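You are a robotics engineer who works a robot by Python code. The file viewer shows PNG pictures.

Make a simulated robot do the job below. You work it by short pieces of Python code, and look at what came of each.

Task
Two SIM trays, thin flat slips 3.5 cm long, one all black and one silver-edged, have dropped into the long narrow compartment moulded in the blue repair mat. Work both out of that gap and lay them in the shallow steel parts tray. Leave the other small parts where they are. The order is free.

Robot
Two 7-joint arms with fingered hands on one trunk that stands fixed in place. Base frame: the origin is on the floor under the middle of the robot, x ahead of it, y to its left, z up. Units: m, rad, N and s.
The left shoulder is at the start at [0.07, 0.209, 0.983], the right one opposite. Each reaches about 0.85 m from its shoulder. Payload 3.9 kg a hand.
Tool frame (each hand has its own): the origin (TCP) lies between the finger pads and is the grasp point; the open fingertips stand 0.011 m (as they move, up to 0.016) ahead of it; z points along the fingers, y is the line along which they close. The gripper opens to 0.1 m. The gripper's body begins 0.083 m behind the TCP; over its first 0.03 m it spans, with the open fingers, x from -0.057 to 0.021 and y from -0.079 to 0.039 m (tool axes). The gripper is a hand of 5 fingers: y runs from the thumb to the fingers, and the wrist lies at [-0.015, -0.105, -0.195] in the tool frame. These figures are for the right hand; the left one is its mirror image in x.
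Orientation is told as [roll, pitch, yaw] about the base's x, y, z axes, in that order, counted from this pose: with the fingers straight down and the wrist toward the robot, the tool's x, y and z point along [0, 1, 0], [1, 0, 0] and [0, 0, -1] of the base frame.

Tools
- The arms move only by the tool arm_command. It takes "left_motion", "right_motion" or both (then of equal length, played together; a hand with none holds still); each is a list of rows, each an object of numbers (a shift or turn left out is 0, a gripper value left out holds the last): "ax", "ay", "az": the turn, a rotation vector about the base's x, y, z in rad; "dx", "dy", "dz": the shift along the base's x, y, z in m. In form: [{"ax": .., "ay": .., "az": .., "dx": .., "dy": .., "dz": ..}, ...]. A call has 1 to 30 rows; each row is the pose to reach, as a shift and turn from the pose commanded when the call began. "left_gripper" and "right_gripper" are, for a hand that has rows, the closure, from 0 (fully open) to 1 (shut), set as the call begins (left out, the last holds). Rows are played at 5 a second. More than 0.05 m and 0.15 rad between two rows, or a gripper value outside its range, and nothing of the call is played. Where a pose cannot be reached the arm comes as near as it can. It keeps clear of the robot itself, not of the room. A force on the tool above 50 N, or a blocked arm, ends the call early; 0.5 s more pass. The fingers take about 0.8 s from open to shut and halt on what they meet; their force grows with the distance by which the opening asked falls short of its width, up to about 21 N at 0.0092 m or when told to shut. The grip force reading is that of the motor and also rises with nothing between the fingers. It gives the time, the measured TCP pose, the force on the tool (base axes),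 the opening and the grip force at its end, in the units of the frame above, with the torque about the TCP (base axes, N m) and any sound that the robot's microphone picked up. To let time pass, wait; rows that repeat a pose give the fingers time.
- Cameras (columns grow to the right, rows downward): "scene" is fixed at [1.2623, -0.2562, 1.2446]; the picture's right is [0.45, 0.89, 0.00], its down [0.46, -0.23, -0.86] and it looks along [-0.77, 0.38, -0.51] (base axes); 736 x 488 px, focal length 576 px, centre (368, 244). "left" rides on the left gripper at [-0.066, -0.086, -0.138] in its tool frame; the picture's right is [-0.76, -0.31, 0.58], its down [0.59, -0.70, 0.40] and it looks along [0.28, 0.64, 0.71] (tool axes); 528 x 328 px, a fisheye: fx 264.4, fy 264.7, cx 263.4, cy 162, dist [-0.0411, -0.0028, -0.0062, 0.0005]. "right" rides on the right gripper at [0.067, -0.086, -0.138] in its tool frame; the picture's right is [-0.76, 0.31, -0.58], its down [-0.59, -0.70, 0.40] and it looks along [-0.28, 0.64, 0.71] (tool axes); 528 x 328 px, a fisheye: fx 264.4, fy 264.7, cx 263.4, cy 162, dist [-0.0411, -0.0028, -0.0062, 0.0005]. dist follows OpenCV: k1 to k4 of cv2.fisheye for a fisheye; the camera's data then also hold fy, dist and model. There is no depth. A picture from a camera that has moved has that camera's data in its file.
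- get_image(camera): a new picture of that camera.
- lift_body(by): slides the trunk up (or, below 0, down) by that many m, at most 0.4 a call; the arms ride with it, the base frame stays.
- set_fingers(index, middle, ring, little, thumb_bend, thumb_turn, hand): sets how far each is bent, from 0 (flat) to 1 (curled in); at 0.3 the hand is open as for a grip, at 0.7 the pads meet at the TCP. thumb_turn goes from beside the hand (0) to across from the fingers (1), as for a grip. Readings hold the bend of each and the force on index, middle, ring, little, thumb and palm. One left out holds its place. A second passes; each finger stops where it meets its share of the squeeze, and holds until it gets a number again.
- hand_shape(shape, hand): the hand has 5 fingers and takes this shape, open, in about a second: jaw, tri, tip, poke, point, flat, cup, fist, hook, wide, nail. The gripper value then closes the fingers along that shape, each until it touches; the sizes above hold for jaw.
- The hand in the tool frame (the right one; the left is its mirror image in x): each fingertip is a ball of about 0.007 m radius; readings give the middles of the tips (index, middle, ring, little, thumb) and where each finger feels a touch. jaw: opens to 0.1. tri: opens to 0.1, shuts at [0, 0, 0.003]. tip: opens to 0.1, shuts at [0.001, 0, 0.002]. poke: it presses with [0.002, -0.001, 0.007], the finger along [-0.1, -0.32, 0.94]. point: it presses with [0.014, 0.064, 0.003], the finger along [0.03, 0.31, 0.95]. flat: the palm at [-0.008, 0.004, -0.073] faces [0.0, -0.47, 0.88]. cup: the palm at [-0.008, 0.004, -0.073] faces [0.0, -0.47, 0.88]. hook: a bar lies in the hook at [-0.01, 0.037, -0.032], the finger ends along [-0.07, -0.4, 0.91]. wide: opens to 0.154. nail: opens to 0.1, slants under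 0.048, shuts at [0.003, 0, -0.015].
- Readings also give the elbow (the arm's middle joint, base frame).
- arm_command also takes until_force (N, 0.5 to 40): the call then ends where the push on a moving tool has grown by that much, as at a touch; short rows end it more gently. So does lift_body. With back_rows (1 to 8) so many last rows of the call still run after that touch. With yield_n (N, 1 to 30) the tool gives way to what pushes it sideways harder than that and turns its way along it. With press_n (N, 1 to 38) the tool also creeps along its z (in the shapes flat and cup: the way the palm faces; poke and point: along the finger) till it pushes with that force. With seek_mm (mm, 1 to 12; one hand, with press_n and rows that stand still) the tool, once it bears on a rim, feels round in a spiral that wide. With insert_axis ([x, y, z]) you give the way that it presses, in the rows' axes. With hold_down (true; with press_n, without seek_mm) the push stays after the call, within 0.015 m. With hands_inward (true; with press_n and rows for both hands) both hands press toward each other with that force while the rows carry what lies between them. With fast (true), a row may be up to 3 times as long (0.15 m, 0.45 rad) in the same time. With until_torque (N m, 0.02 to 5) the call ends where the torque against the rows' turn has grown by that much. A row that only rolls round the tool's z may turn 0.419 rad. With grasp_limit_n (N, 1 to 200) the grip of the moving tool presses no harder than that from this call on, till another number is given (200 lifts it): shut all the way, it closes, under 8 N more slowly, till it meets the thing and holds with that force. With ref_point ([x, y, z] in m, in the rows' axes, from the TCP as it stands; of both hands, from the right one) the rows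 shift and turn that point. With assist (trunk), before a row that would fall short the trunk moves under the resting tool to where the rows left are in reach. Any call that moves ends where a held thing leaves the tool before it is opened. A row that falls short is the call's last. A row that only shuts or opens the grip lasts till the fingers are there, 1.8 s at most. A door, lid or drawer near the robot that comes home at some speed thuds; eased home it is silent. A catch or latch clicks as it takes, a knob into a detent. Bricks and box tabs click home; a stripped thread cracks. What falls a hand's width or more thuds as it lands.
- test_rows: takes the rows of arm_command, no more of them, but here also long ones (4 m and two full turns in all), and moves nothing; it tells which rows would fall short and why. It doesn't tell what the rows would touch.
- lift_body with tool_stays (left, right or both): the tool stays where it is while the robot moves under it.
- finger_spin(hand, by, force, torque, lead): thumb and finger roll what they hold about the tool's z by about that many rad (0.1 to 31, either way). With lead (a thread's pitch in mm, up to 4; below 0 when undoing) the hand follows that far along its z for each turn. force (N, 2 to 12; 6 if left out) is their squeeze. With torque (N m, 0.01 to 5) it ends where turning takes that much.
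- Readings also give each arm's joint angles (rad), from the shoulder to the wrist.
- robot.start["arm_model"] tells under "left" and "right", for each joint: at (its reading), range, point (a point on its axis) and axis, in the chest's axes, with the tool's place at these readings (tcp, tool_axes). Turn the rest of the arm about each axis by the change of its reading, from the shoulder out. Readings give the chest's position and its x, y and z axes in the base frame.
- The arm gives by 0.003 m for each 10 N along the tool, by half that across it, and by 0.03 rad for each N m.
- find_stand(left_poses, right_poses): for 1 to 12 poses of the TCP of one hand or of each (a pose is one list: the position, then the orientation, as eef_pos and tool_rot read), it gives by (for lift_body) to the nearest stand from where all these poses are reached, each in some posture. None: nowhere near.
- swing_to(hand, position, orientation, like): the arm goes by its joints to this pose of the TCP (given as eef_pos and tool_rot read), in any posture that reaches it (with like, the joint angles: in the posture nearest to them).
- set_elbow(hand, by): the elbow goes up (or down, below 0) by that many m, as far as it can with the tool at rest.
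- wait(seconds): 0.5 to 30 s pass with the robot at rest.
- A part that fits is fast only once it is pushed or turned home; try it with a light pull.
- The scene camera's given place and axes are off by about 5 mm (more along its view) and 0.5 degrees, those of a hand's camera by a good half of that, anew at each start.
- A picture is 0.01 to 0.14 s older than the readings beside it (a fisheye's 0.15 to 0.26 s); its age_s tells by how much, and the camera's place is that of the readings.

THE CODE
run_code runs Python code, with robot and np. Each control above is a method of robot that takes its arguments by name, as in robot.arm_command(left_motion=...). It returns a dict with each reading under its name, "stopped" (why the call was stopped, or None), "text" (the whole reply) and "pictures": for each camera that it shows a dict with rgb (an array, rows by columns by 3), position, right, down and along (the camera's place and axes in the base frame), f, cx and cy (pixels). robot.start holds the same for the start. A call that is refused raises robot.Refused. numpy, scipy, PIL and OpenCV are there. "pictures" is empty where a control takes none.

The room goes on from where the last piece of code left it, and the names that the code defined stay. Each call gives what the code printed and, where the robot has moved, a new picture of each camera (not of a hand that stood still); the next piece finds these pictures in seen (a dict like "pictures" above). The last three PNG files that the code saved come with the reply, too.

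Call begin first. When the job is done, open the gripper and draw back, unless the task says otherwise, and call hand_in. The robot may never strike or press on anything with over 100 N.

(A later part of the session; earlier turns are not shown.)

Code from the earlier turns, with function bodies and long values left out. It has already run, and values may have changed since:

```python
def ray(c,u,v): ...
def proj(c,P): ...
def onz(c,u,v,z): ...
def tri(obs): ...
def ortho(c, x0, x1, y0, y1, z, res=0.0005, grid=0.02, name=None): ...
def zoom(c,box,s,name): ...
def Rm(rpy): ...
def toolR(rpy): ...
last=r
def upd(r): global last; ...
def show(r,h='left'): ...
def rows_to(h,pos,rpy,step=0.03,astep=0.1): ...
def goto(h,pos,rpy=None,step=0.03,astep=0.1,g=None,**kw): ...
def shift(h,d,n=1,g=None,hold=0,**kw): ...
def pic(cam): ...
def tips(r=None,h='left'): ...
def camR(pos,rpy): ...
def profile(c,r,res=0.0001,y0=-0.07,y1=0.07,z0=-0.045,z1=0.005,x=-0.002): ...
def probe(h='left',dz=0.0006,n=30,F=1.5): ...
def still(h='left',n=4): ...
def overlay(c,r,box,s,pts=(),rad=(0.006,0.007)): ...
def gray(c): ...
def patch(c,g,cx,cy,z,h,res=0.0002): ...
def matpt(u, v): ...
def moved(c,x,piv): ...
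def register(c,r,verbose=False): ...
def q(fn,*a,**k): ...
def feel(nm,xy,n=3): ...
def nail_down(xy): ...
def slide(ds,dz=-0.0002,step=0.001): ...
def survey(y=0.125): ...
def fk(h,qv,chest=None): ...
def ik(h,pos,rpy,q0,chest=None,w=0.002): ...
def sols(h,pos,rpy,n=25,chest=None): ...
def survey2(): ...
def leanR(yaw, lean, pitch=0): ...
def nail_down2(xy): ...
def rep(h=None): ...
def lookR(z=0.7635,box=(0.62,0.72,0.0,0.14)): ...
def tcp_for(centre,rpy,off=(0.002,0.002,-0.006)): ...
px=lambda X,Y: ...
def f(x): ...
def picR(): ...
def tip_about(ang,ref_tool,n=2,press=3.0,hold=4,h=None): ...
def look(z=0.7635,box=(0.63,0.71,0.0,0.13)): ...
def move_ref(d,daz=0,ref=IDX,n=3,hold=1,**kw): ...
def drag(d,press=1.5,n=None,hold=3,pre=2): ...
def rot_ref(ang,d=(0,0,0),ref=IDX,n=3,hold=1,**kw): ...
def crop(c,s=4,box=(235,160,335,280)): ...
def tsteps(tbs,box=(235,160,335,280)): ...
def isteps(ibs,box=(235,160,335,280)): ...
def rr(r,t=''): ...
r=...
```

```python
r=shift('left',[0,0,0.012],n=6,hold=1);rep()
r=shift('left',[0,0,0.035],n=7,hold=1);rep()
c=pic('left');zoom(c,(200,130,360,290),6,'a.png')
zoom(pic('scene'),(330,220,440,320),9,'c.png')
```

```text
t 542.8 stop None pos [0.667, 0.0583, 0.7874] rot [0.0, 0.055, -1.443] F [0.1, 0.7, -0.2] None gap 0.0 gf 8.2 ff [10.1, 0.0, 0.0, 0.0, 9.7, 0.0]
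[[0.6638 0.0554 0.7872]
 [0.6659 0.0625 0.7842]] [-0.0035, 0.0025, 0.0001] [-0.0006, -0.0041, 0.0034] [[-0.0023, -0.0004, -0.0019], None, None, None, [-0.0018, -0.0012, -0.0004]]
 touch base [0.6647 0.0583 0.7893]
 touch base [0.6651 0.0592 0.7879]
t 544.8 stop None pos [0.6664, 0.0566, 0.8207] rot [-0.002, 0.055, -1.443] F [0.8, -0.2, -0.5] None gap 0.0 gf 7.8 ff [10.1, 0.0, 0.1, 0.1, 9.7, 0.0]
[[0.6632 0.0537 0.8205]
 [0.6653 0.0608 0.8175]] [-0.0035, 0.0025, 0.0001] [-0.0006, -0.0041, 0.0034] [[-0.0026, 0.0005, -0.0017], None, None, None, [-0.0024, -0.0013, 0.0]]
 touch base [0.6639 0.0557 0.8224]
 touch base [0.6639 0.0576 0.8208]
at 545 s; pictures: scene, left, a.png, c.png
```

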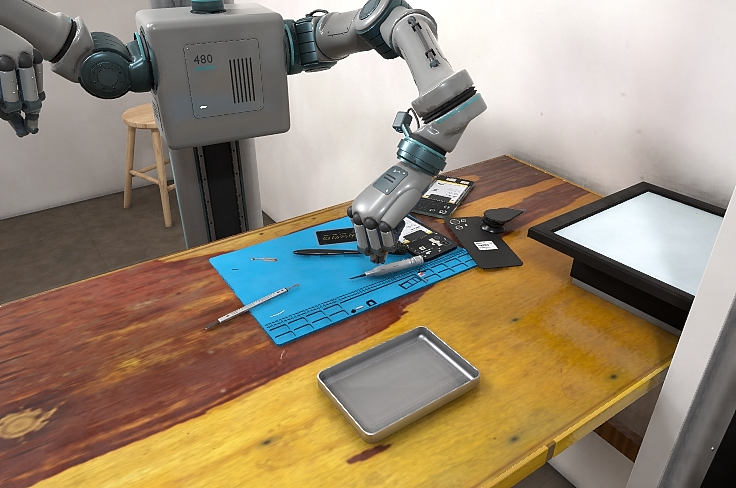

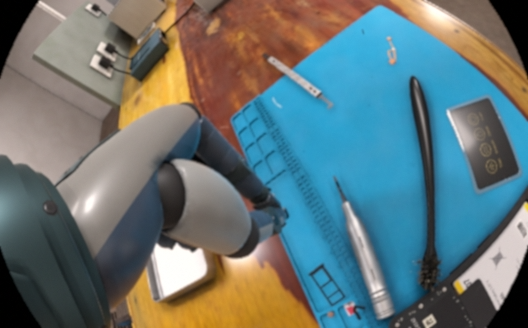

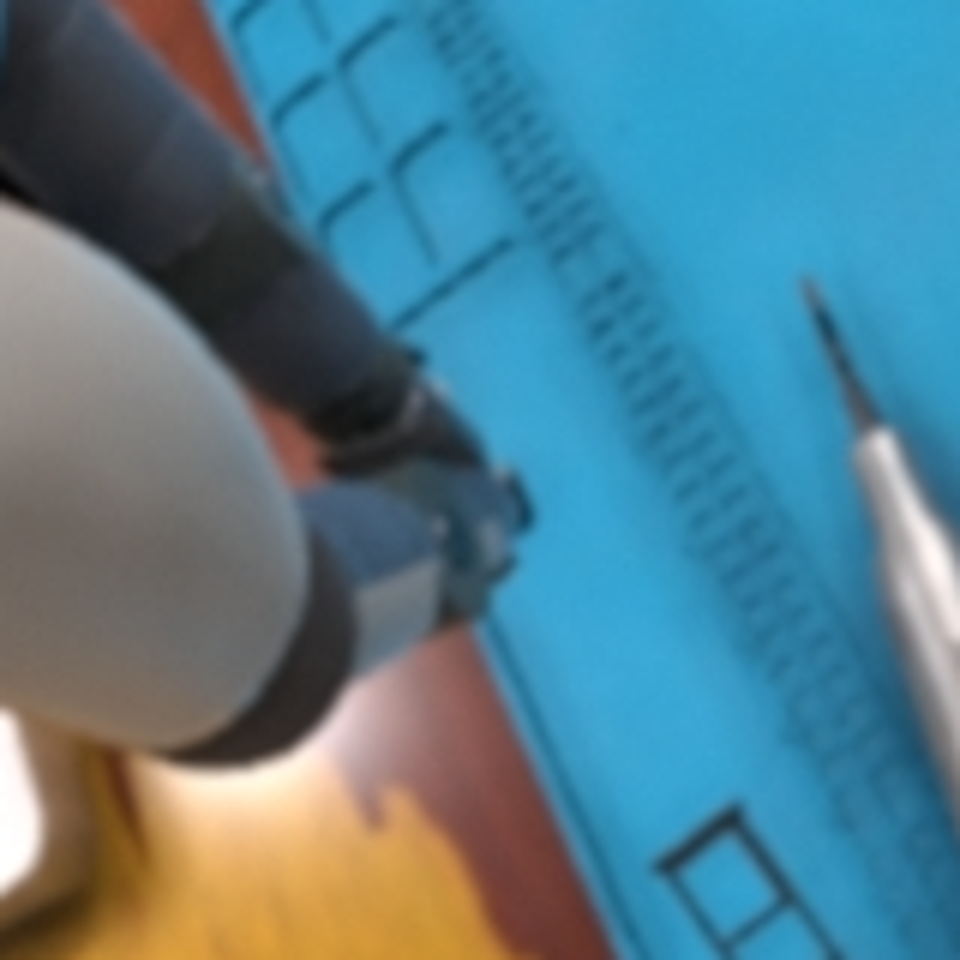

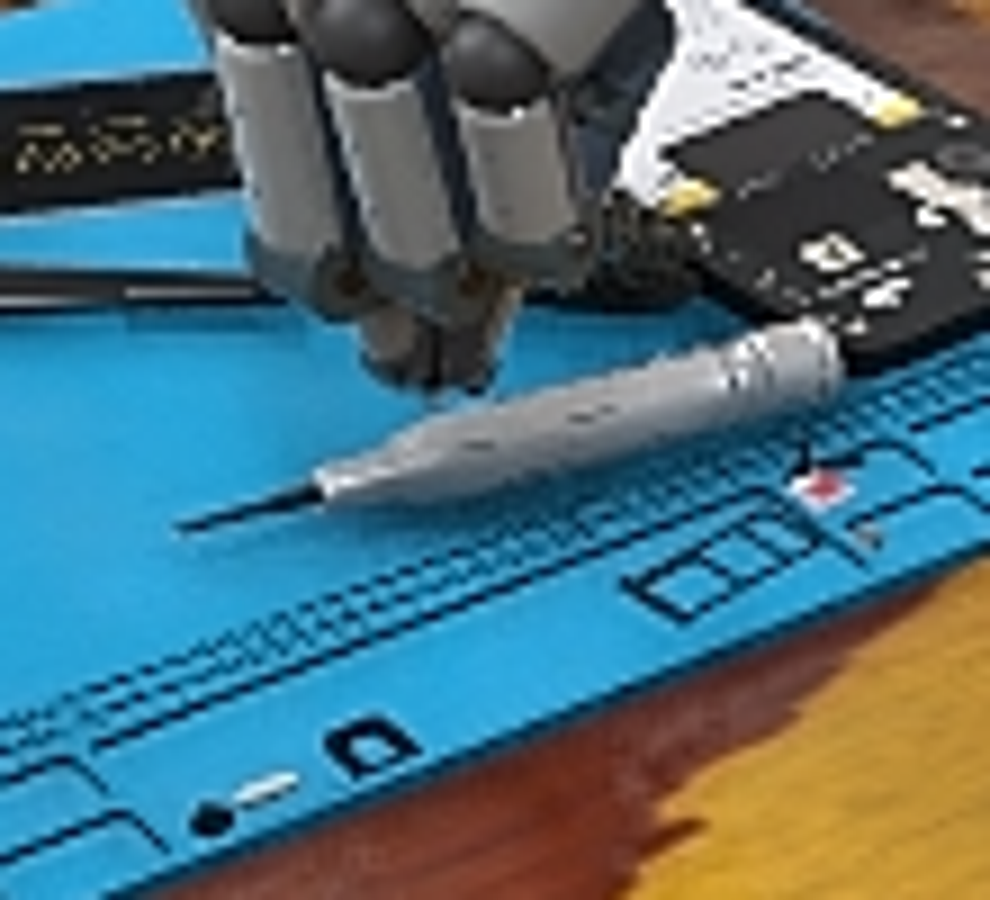

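```python
print({k:v for k,v in last.items() if k not in ('text','pictures') and not k.startswith('left') and not k.startswith('right')})
from scipy.spatial.transform import Rotation as Rot
def row_for(pos,rpy,h='left'):
    p0=np.array(last[h+'_eef_pos']);R0=toolR(last[h+'_tool_rot'])
    rv=Rot.from_matrix(toolR(rpy)@R0.T).as_rotvec();d=np.array(pos)-p0
    return dict(dx=d[0],dy=d[1],dz=d[2],ax=rv[0],ay=rv[1],az=rv[2])
for tgt,rpy in [([0.83,0.02,0.776],[0,-0.35,-0.3]),([0.83,0.01,0.776],[0,-0.45,-0.5]),([0.825,0.01,0.776],[0,-0.35,-0.5]),([0.835,0.02,0.776],[0,-0.5,-0.4]),([0.82,0.0,0.776],[0,-0.45,-0.7])]:
    rows=[row_for([0.68,0.055,0.85],[0,0,-1.0]),row_for([0.75,0.05,0.84],[0,-0.25,-0.5]),row_for([tgt[0]-0.005,tgt[1],0.82],rpy),row_for(tgt,rpy)]
    t=robot.test_rows(left_motion=rows);print(tgt,rpy,t['text'][:400])
```

```text
{'stopped': None, 'time': 544.8, 'trunk travel left (down, up)': [-0.618, 0.222], 'chest position': [-0.0002, 0.0001, 0.9768], 'chest axes': [[1.0, 0.0, 0.0], [0.0, 1.0, 0.0], [0.0, 0.0, 1.0]]}
[0.83, 0.02, 0.776] [0, -0.35, -0.3] every row is in reach
left fingertips at the last pose, as now bent (base frame): [[0.832, 0.018, 0.778], [0.806, 0.038, 0.817], [0.803, 0.054, 0.823], [0.805, 0.063, 0.83], [0.828, 0.021, 0.774]]
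[0.83, 0.01, 0.776] [0, -0.45, -0.5] every row is in reach
left fingertips at the last pose, as now bent (base frame): [[0.831, 0.008, 0.779], [0.806, 0.034, 0.814], [0.806, 0.051, 0.819], [0.809, 0.06, 0.826], [0.829, 0.012, 0.773]]
[0.825, 0.01, 0.776] [0, -0.35, -0.5] every row is in reach
left fingertips at the last pose, as now bent (base frame): [[0.827, 0.008, 0.778], [0.804, 0.032, 0.817], [0.805, 0.049, 0.823], [0.809, 0.057, 0.83], [0.823, 0.012, 0.774]]
[0.835, 0.02, 0.776] [0, -0.5, -0.4] every row is in reach
left fingertips at the last pose, as now bent (base frame): [[0.837, 0.018, 0.779], [0.807, 0.042, 0.812], [0.806, 0.059, 0.817], [0.808, 0.068, 0.824], [0.834, 0.021, 0.773]]
[0.82, 0.0, 0.776] [0, -0.45, -0.7] left hand would fall short: row 4 (row 4: the arm is stretched; short by 0.011 m and 0.0 rad; the last pose is in reach with the trunk moved by -0.05 m; with assist the robot looks for a place from which the rows are in reach)
left fingertips at the last pose, as now bent (base frame): [[0.821, -0.002, 0.779], [0.801, 0.029, 0.814], [0.805, 0.045, 0.819], [0.81, 0.053, 0.826], [0.819, 0.002, 0.773
at 545 s; pictures: scene
```

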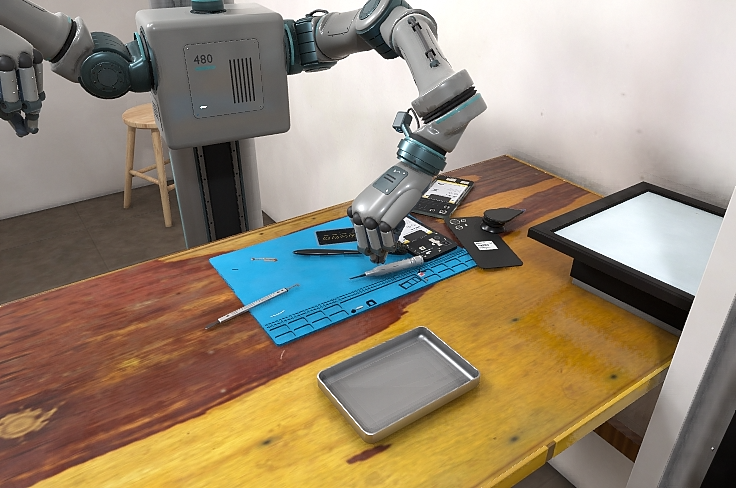

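```python
for tgt,rpy in [([0.83,0.02,0.776],[0,-0.25,-0.3]),([0.83,0.02,0.776],[0,-0.15,-0.3]),([0.835,0.025,0.776],[0,-0.25,-0.2]),([0.835,0.0,0.776],[0,-0.25,-0.3]),([0.84,0.03,0.776],[0,-0.25,-0.1]),([0.835,-0.015,0.776],[0,-0.3,-0.3])]:
    rows=[row_for([0.68,0.055,0.85],[0,0,-1.0]),row_for([0.75,0.05,0.84],[0,-0.25,-0.5]),row_for([tgt[0]-0.005,tgt[1],0.82],rpy),row_for(tgt,rpy)]
    t=robot.test_rows(left_motion=rows);print(tgt,rpy,t['text'].split('\n')[0][:400])
```

```text
[0.83, 0.02, 0.776] [0, -0.25, -0.3] left hand would fall short: row 4 (row 4: the arm is stretched; short by 0.034 m and 0.0 rad; no clear posture reaches the last pose from here; with assist the robot looks for a place from which the rows are in reach)
[0.83, 0.02, 0.776] [0, -0.15, -0.3] left hand would fall short: row 3, 4 (row 3: the arm is stretched; short by 0.019 m and 0.052 rad; no clear posture reaches the last pose from here; with assist the robot looks for a place from which the rows are in reach)
[0.835, 0.025, 0.776] [0, -0.25, -0.2] left hand would fall short: row 3, 4 (row 3: the arm is stretched; short by 0.005 m and 0.017 rad; no clear posture reaches the last pose from here; with assist the robot looks for a place from which the rows are in reach)
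[0.835, 0.0, 0.776] [0, -0.25, -0.3] left hand would fall short: row 3, 4 (row 3: the arm is stretched; short by 0.014 m and 0.017 rad; no clear posture reaches the last pose from here; with assist the robot looks for a place from which the rows are in reach)
[0.84, 0.03, 0.776] [0, -0.25, -0.1] left hand would fall short: row 3, 4 (row 3: the arm is stretched; short by 0.008 m and 0.035 rad; no clear posture reaches the last pose from here; with assist the robot looks for a place from which the rows are in reach)
[0.835, -0.015, 0.776] [0, -0.3, -0.3] left hand would fall short: row 3, 4 (row 3: the arm is stretched; short by 0.009 m and 0.017 rad; no clear posture reaches the last pose from here; with assist the robot looks for a place from which the rows are in reach)
at 545 s; pictures: scene
```

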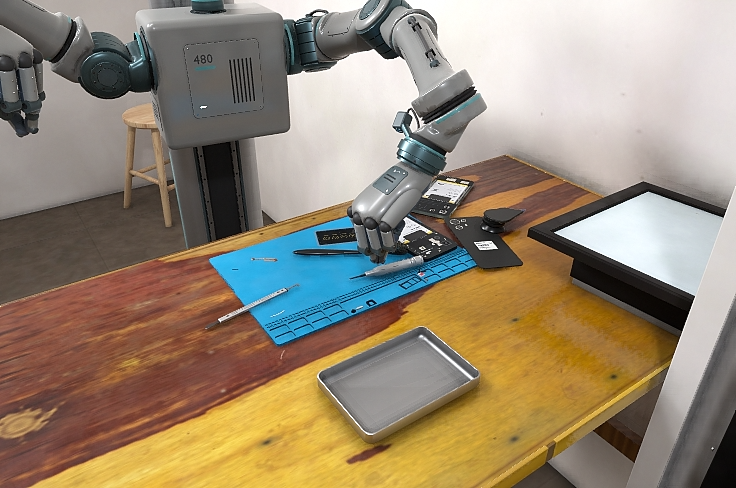

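```python
tgt,rpy=[0.832,0.0,0.774],[0,-0.45,-0.35]
rows=[row_for([0.68,0.055,0.85],[0,0,-1.0]),row_for([0.75,0.04,0.845],[0,-0.3,-0.5]),row_for([tgt[0]-0.005,tgt[1],0.82],rpy),row_for(tgt,rpy)]
t=robot.test_rows(left_motion=rows);print(t['text'].split('\n')[0][:400])
if t['text'].startswith('every row'):
    goto('left',[0.68,0.055,0.85],[0,0,-1.0],step=0.01,astep=0.05)
    goto('left',[0.75,0.04,0.845],[0,-0.3,-0.5],step=0.01,astep=0.05)
    goto('left',[tgt[0]-0.005,tgt[1],0.82],rpy,step=0.01,astep=0.05);rep()
    c=pic('left');zoom(c,(140,100,420,328),4,'a.png')
    zoom(pic('scene'),(300,270,500,450),5,'c.png')
```

```text
every row is in reach
t 546.9 stop None pos [0.6808, 0.0559, 0.8524] rot [0.002, 0.001, -1.002] F [0.6, 0.0, 0.3] None gap 0.0 gf 8.2 ff [10.0, 0.0, 0.0, 0.0, 8.9, 0.0]
t 549.7 stop None pos [0.7501, 0.0405, 0.8459] rot [-0.007, -0.305, -0.498] F [1.5, -0.5, 0.4] None gap 0.0 gf 3.5 ff [5.3, 0.1, 0.0, 0.0, 3.8, 0.0]
t 552.1 stop None pos [0.8267, 0.0006, 0.8171] rot [0.0, -0.444, -0.349] F [0.4, -0.3, -0.2] None gap 0.0 gf 3.8 ff [5.1, 0.0, 0.1, 0.0, 3.8, 0.0]
[[ 8.300e-01 -2.500e-03  8.186e-01]
 [ 8.244e-01  8.000e-04  8.123e-01]] [-0.0018, 0.0044, 0.0004] [-0.0006, -0.0041, 0.0034] [[-0.0015, 0.0013, -0.0003], None, None, None, [-0.0031, -0.0009, -0.0017]]
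 touch base [ 0.8272 -0.0012  0.8179]
 touch base [ 0.8242 -0.0018  0.8182]
at 552 s; pictures: scene, left, a.png, c.png
```

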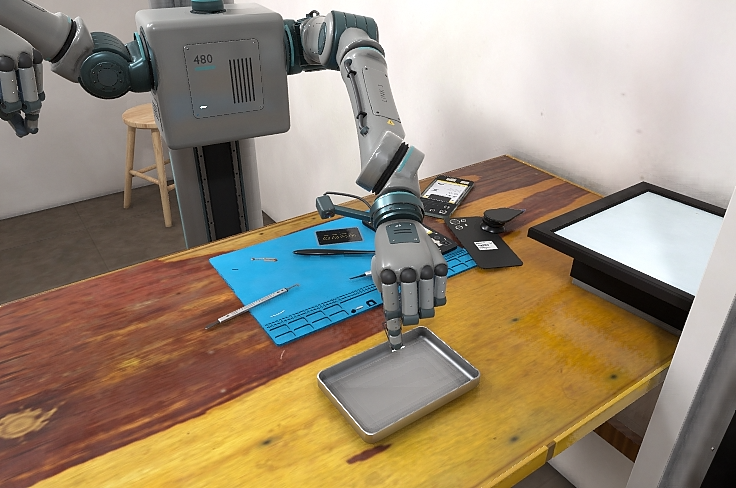

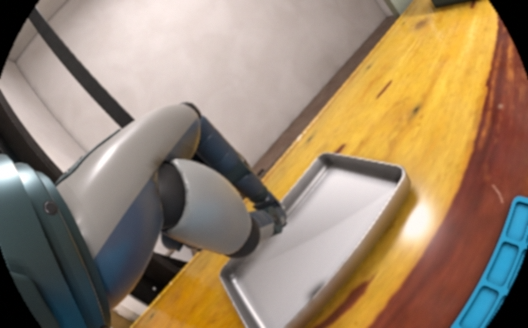

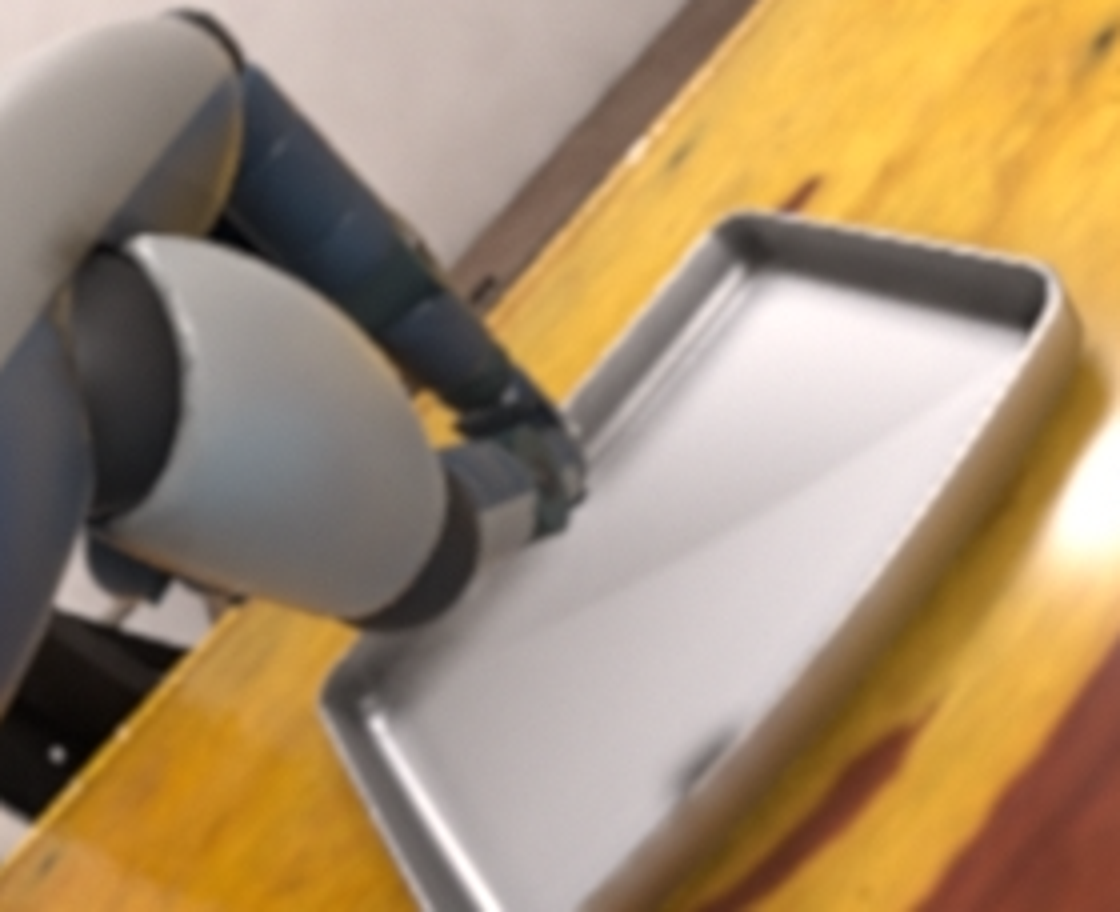

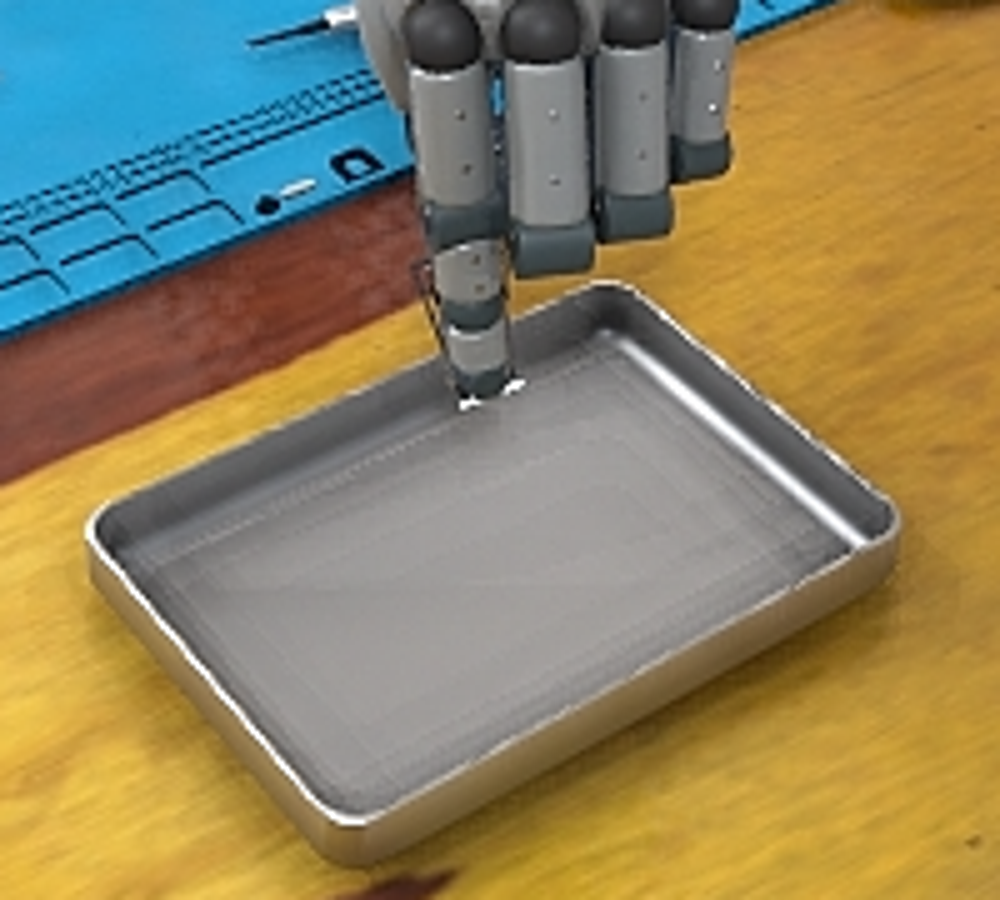

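```python
goto('left',[0.833,0.0,0.787],[0,-0.45,-0.35],step=0.005);rep()
still('left',3)
r=probe(dz=0.0007,n=22,F=1.2);rep()
c=pic('left');zoom(c,(180,130,380,300),5,'a.png')
zoom(pic('scene'),(300,270,500,450),5,'c.png')
```

```text
t 554.0 stop None pos [0.8323, -0.0011, 0.788] rot [0.002, -0.454, -0.346] F [-0.2, 0.7, 0.0] None gap 0.0 gf 3.5 ff [5.0, 0.0, 0.0, 0.0, 3.7, 0.1]
[[ 0.8336 -0.0053  0.788 ]
 [ 0.83   -0.0009  0.7831]] [-0.0035, 0.0024, 0.0012] [-0.0006, -0.0041, 0.0034] [[-0.003, 0.0012, -0.0013], None, None, None, [-0.0031, -0.0009, -0.0017]]
 touch base [ 0.8318 -0.0041  0.7897]
 touch base [ 0.8298 -0.0035  0.7891]
t 554.6 stop None pos [0.8324, -0.001, 0.788] rot [0.0, -0.454, -0.346] F [-0.4, -0.3, 0.0] [0.43, -0.48, -0.29] gap 0.0 gf 3.6 ff [5.0, 0.1, 0.0, 0.0, 3.6, 0.0]
t 558.6 stop stopped in row 17 (left hand): the force on the tool changed by as much as was asked; the commanded pose now lies on the row's line, as far along as the tool got pos [0.833, -0.0003, 0.7775] rot [0.0, -0.454, -0.346] F [-0.1, -0.3, 0.4] None gap 0.0 gf 3.5 ff [5.4, 0.0, 0.0, 0.0, 4.3, 0.0]
[[ 8.343e-01 -4.500e-03  7.775e-01]
 [ 8.307e-01 -1.000e-04  7.726e-01]] [-0.0035, 0.0024, 0.0012] [-0.0006, -0.0041, 0.0034] [[-0.0028, 0.0006, -0.0011], None, None, None, [-0.0038, -0.0011, 0.0003]]
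 touch base [ 0.8321 -0.003   0.7788]
 touch base [ 0.8309 -0.0036  0.7767]
at 559 s; pictures: scene, left, a.png, c.png
```

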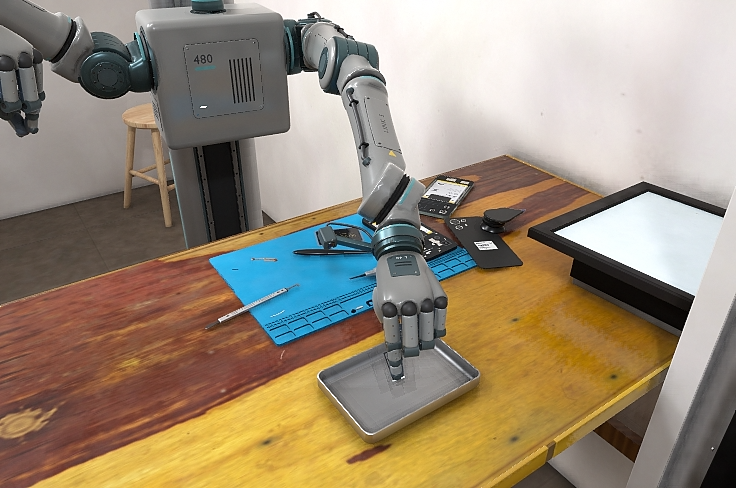

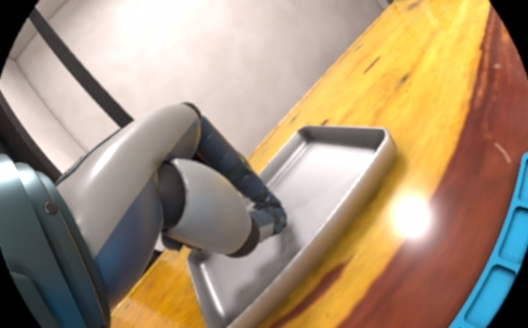

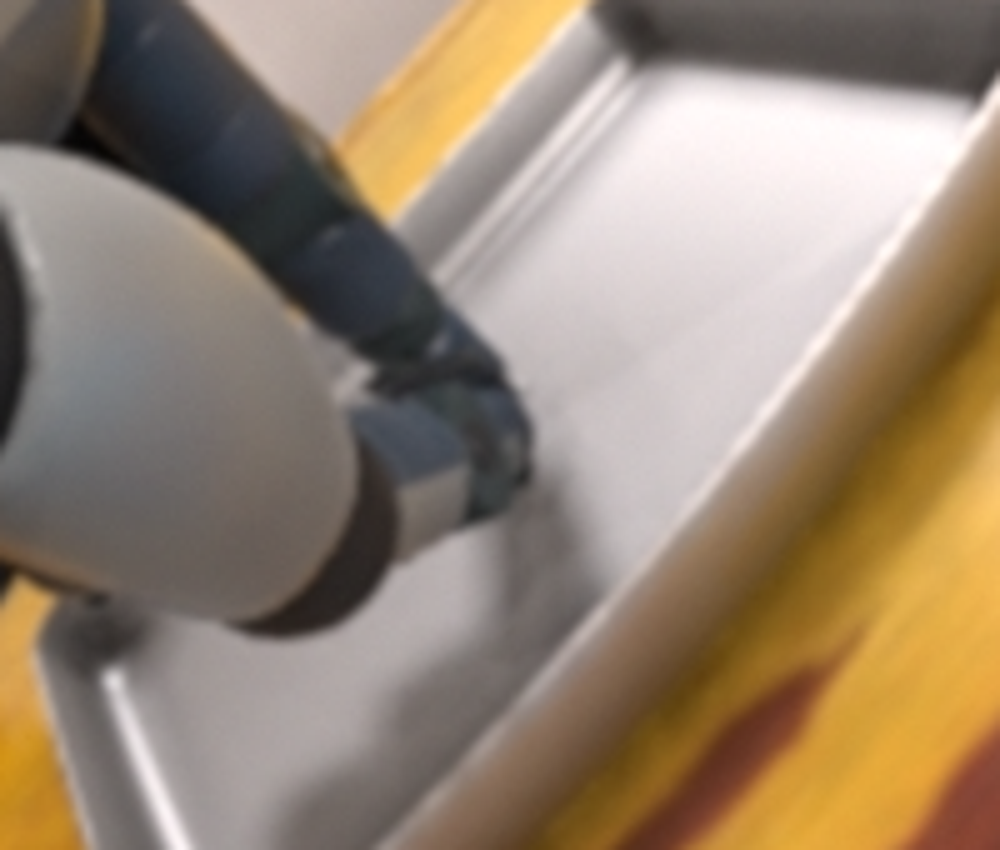

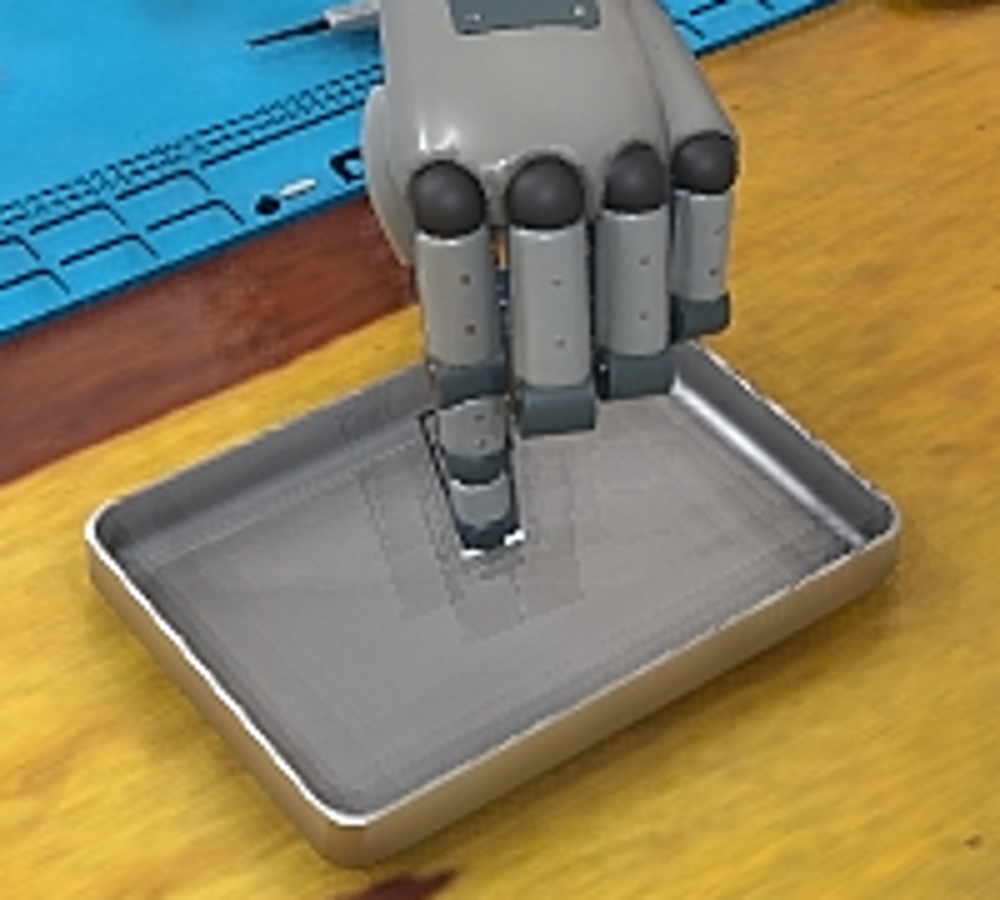

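```python
r=upd(robot.set_fingers(index=0.55,hand='left'));show(r);rep();print(r['text'][-300:])
r=upd(robot.wait(seconds=0.7));show(r);rep()
c=pic('left');zoom(c,(180,130,380,300),5,'a.png')
zoom(pic('scene'),(340,320,460,420),8,'c.png')
```

```text
t 559.9 stop None pos [0.833, -0.0002, 0.7774] rot [0.0, -0.454, -0.346] F [0.1, 0.1, 1.2] [0.04, 0.05, 0.39] gap 0.0 gf 0.4 ff [0.0, 0.1, 0.0, 0.0, 0.7, 0.1]
[[ 0.8419 -0.0068  0.779 ]
 [ 0.8307 -0.      0.7725]] [-0.0032, 0.0102, 0.0032] [-0.0006, -0.0041, 0.0034] [None, None, None, None, [-0.0045, -0.0065, 0.012]]
 touch base [ 0.8309 -0.0042  0.7638]
23], [0.0002, -0.0052, 0.0033]]
right_joint angles: [2.964, 0.857, 0.269, 1.466, 0.024, -1.45, -0.454]
right_elbow: [0.1328, -0.4201, 1.1622]
trunk travel left (down, up): [-0.618, 0.222]
chest position: [-0.0003, 0.0001, 0.9768]
chest axes: [[1.0, 0.0, 0.0001], [0.0, 1.0, 0.0], [-0.0001, 0.0, 1.0]]
t 560.6 stop None pos [0.833, -0.0002, 0.7779] rot [0.0, -0.454, -0.346] F [0.6, 0.8, 1.2] [0.2, -0.01, 1.03] gap 0.0043 gf 0.2 ff [0.1, 0.0, 0.0, 0.1, 0.9, 0.0]
[[ 8.459e-01 -1.050e-02  7.815e-01]
 [ 8.314e-01 -5.000e-04  7.724e-01]] [-0.0053, 0.0156, 0.0036] [-0.0008, -0.0037, 0.0043] [None, None, None, None, [-0.0052, -0.0064, 0.0127]]
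 touch base [ 0.8311 -0.005   0.7637]
at 561 s; pictures: scene, left, a.png, c.png
```

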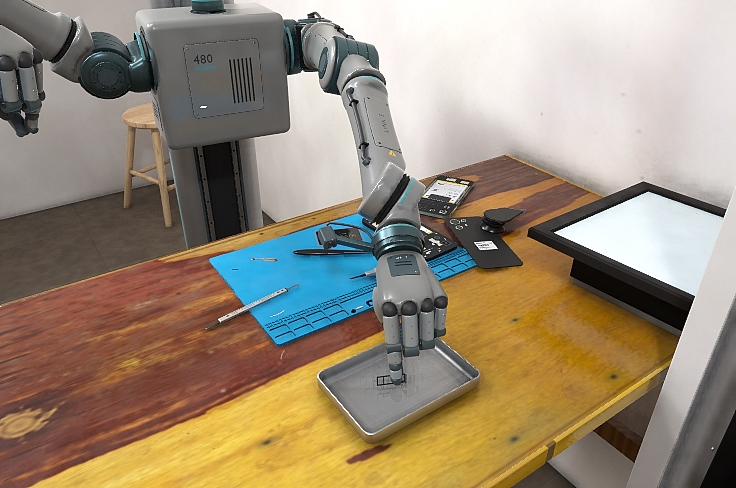

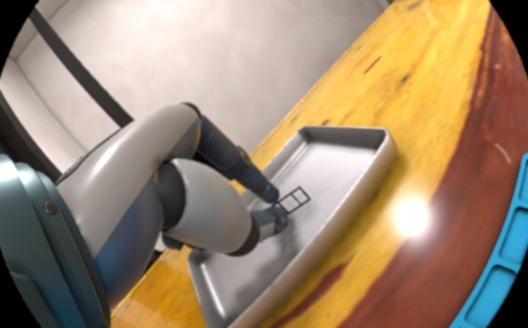

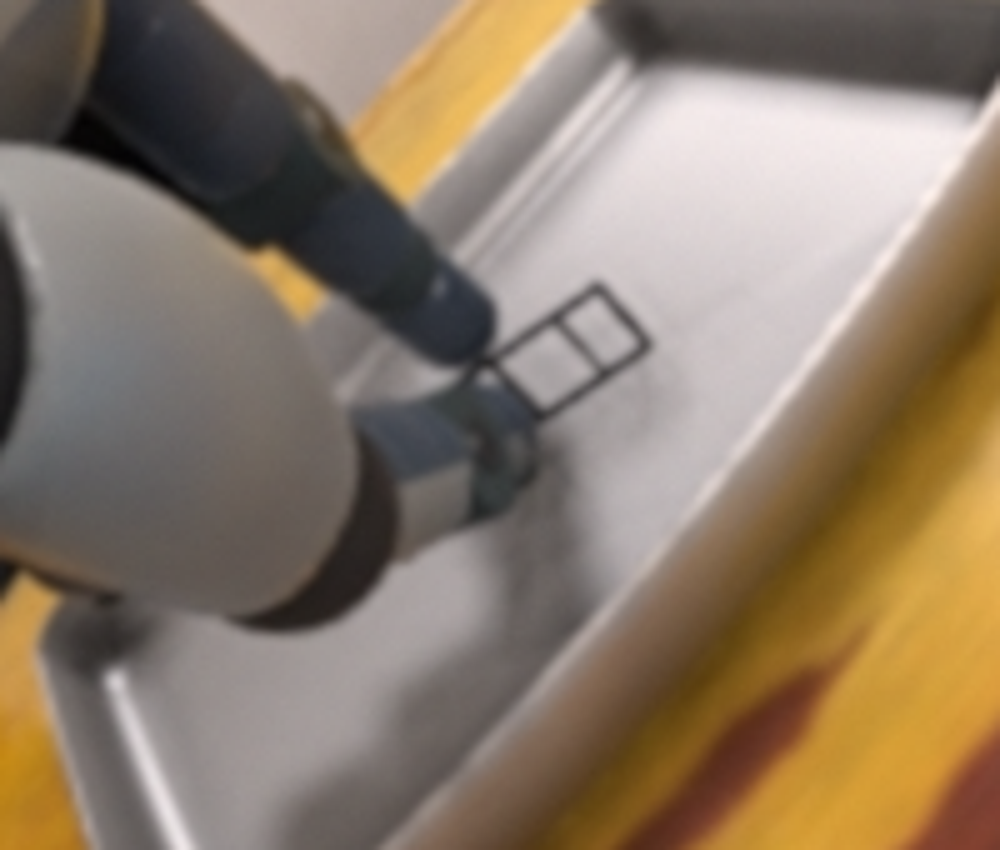

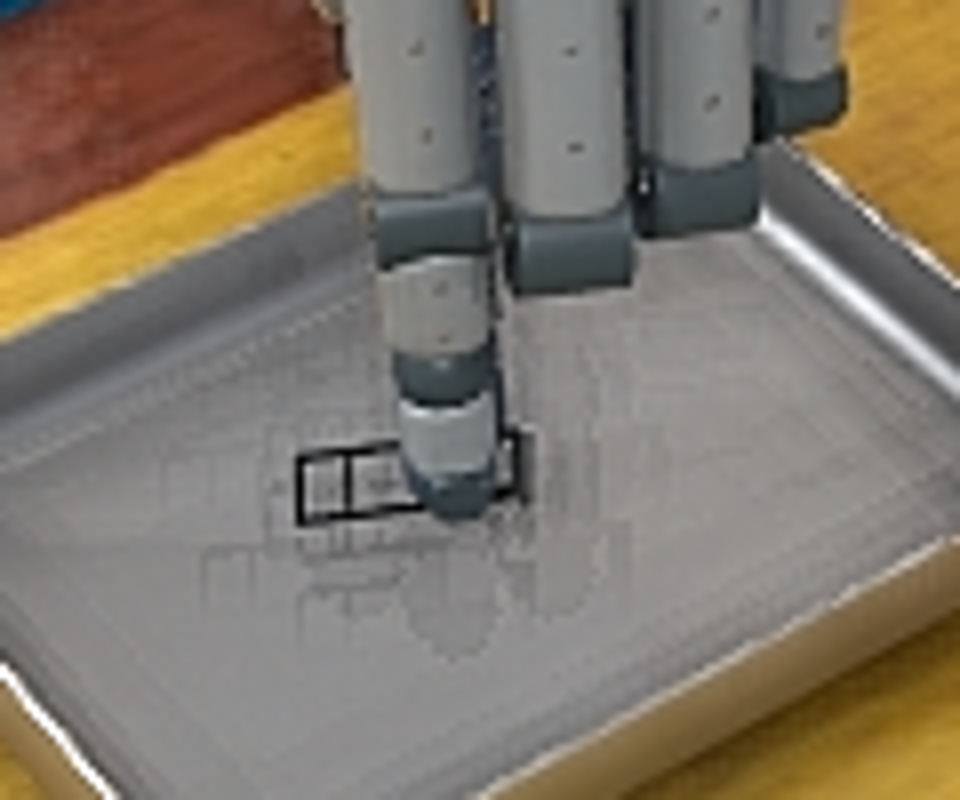

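```python
r=upd(robot.arm_command(left_motion=[dict(dz=0.001),dict(dz=0.002)]+[dict(dz=0.002,dx=-0.94*d,dy=0.34*d) for d in np.arange(1,9)*0.002]));show(r);rep()
r=upd(robot.wait(seconds=0.7))
c=pic('left');zoom(c,(180,130,380,300),5,'a.png')
zoom(pic('scene'),(340,320,460,420),8,'c.png')
```

```text
t 563.0 stop None pos [0.8189, 0.004, 0.7805] rot [0.0, -0.454, -0.346] F [-0.5, 0.1, 0.5] None gap 0.0176 gf 0.1 ff [0.0, 0.1, 0.1, 0.1, 0.0, 0.0]
[[ 0.8411 -0.0107  0.788 ]
 [ 0.8161  0.0035  0.7754]] [-0.0063, 0.0266, 0.0046] [-0.0014, -0.0044, 0.0035] None
at 564 s; pictures: scene, left, a.png, c.png
```

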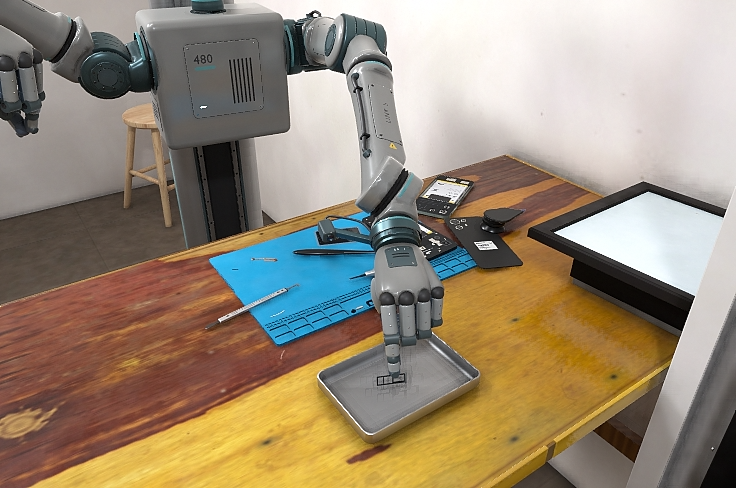

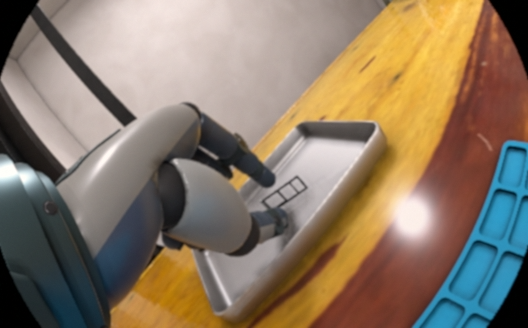

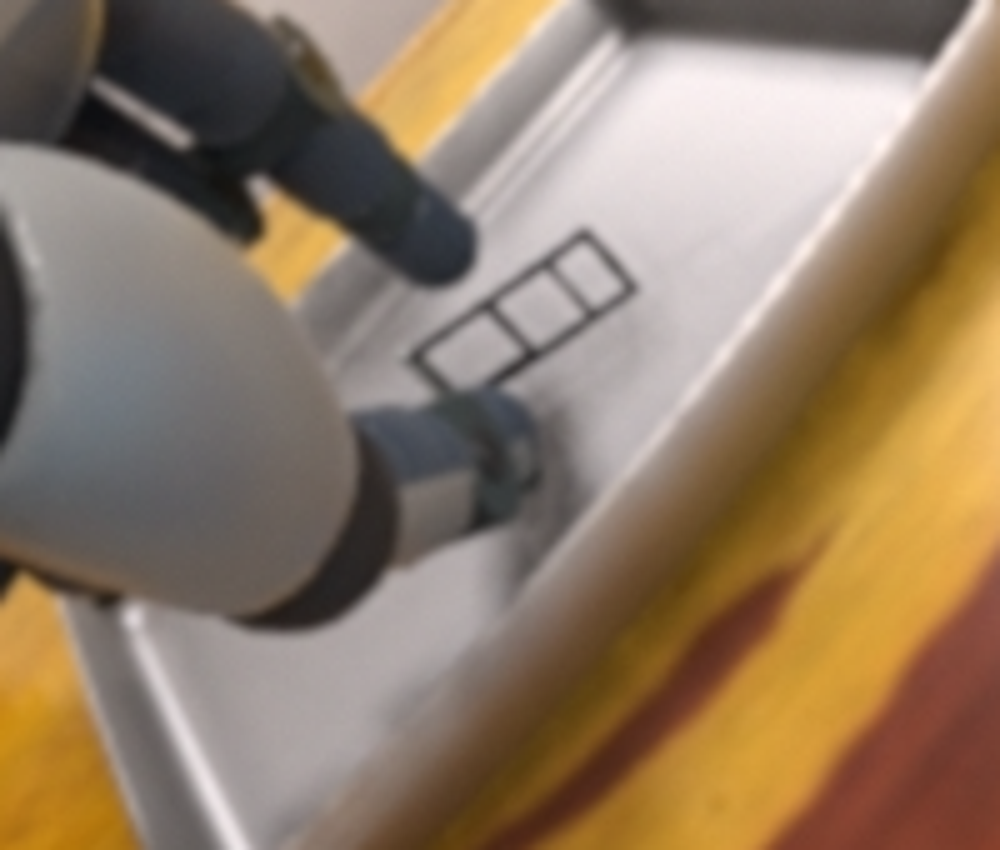

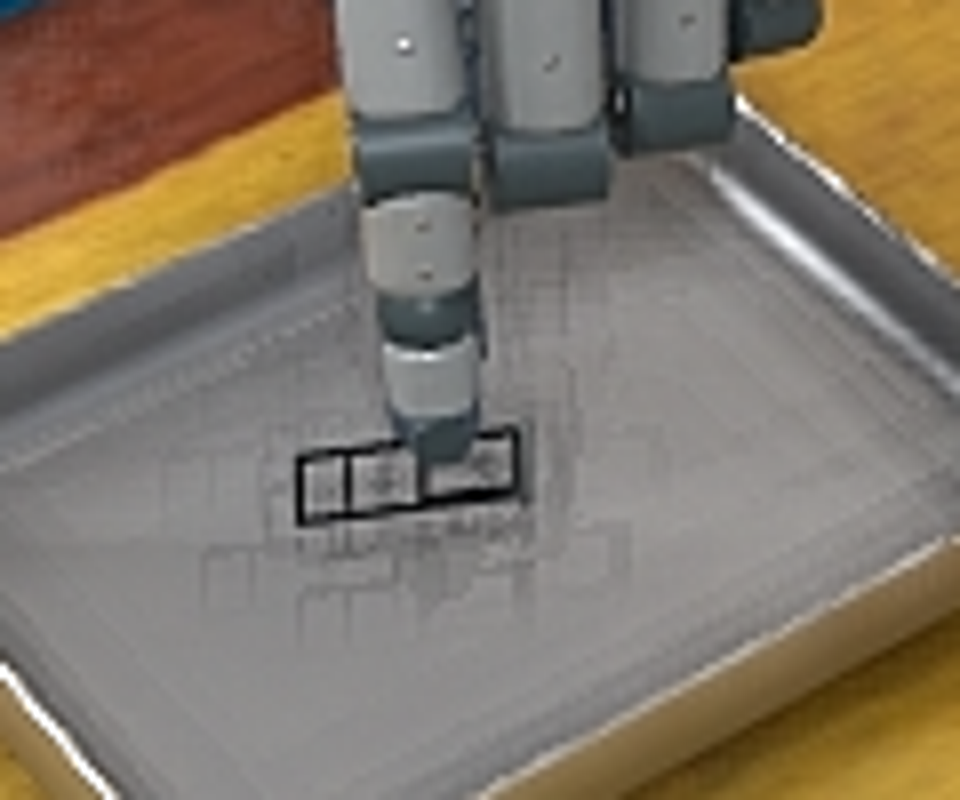

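```python
cl=pic('left');cs=pic('scene')
L=lambda u,v:(180+u/5-0.5,130+v/5-0.5)
S=lambda u,v:(340+u/8-0.5,320+v/8-0.5)
for a,b in [((587,232),(298,457)),((636,287),(302,522)),((412,358),(518,430))]:
    try: print(tri(cl,L(*a),cs,S(*b)))
    except Exception as e: print(e)
```

```text
tri() takes 1 positional argument but 4 were given
tri() takes 1 positional argument but 4 were given
tri() takes 1 positional argument but 4 were given
at 564 s; pictures: none, as the robot has not moved
```

```python
for a,b in [((587,232),(298,457)),((636,287),(302,522)),((412,358),(518,430))]:
    print(tri([(cl,*L(*a)),(cs,*S(*b))]))
```

```text
(array([ 0.82875102, -0.02859568,  0.7782327 ]), [array([ 0.1, -0. ]), array([ 0., -0.])])
(array([ 0.82927576, -0.02828781,  0.76583925]), [array([-0.1,  0.1]), array([-0.1,  0. ])])
(array([0.8386375 , 0.001831  , 0.77890421]), [array([-0.,  0.]), array([-0., -0.])])
at 564 s; pictures: none, as the robot has not moved
```

```python
rows=[dict(dz=0.002),dict(dz=0.004)]+[dict(dz=0.004,dx=0.02*t,dy=-0.011*t) for t in np.arange(1,13)/12]
t=robot.test_rows(left_motion=rows);print(t['text'].split('\n')[0][:300])
if t['text'].startswith('every'):
    r=upd(robot.arm_command(left_motion=rows));show(r);rep()
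    r=upd(robot.wait(seconds=0.7))
    c=pic('left');zoom(c,(180,130,380,300),5,'a.png')
    zoom(pic('scene'),(340,320,460,420),8,'c.png')
```

```text
every row is in reach
t 566.8 stop None pos [0.8388, -0.0074, 0.7845] rot [0.0, -0.454, -0.346] F [-0.4, 0.4, 0.5] None gap 0.0176 gf 0.0 ff [0.0, 0.1, 0.1, 0.0, 0.0, 0.0]
[[ 0.861  -0.0221  0.792 ]
 [ 0.836  -0.0079  0.7794]] [-0.0063, 0.0266, 0.0046] [-0.0014, -0.0044, 0.0035] None
at 568 s; pictures: scene, left, a.png, c.png
```

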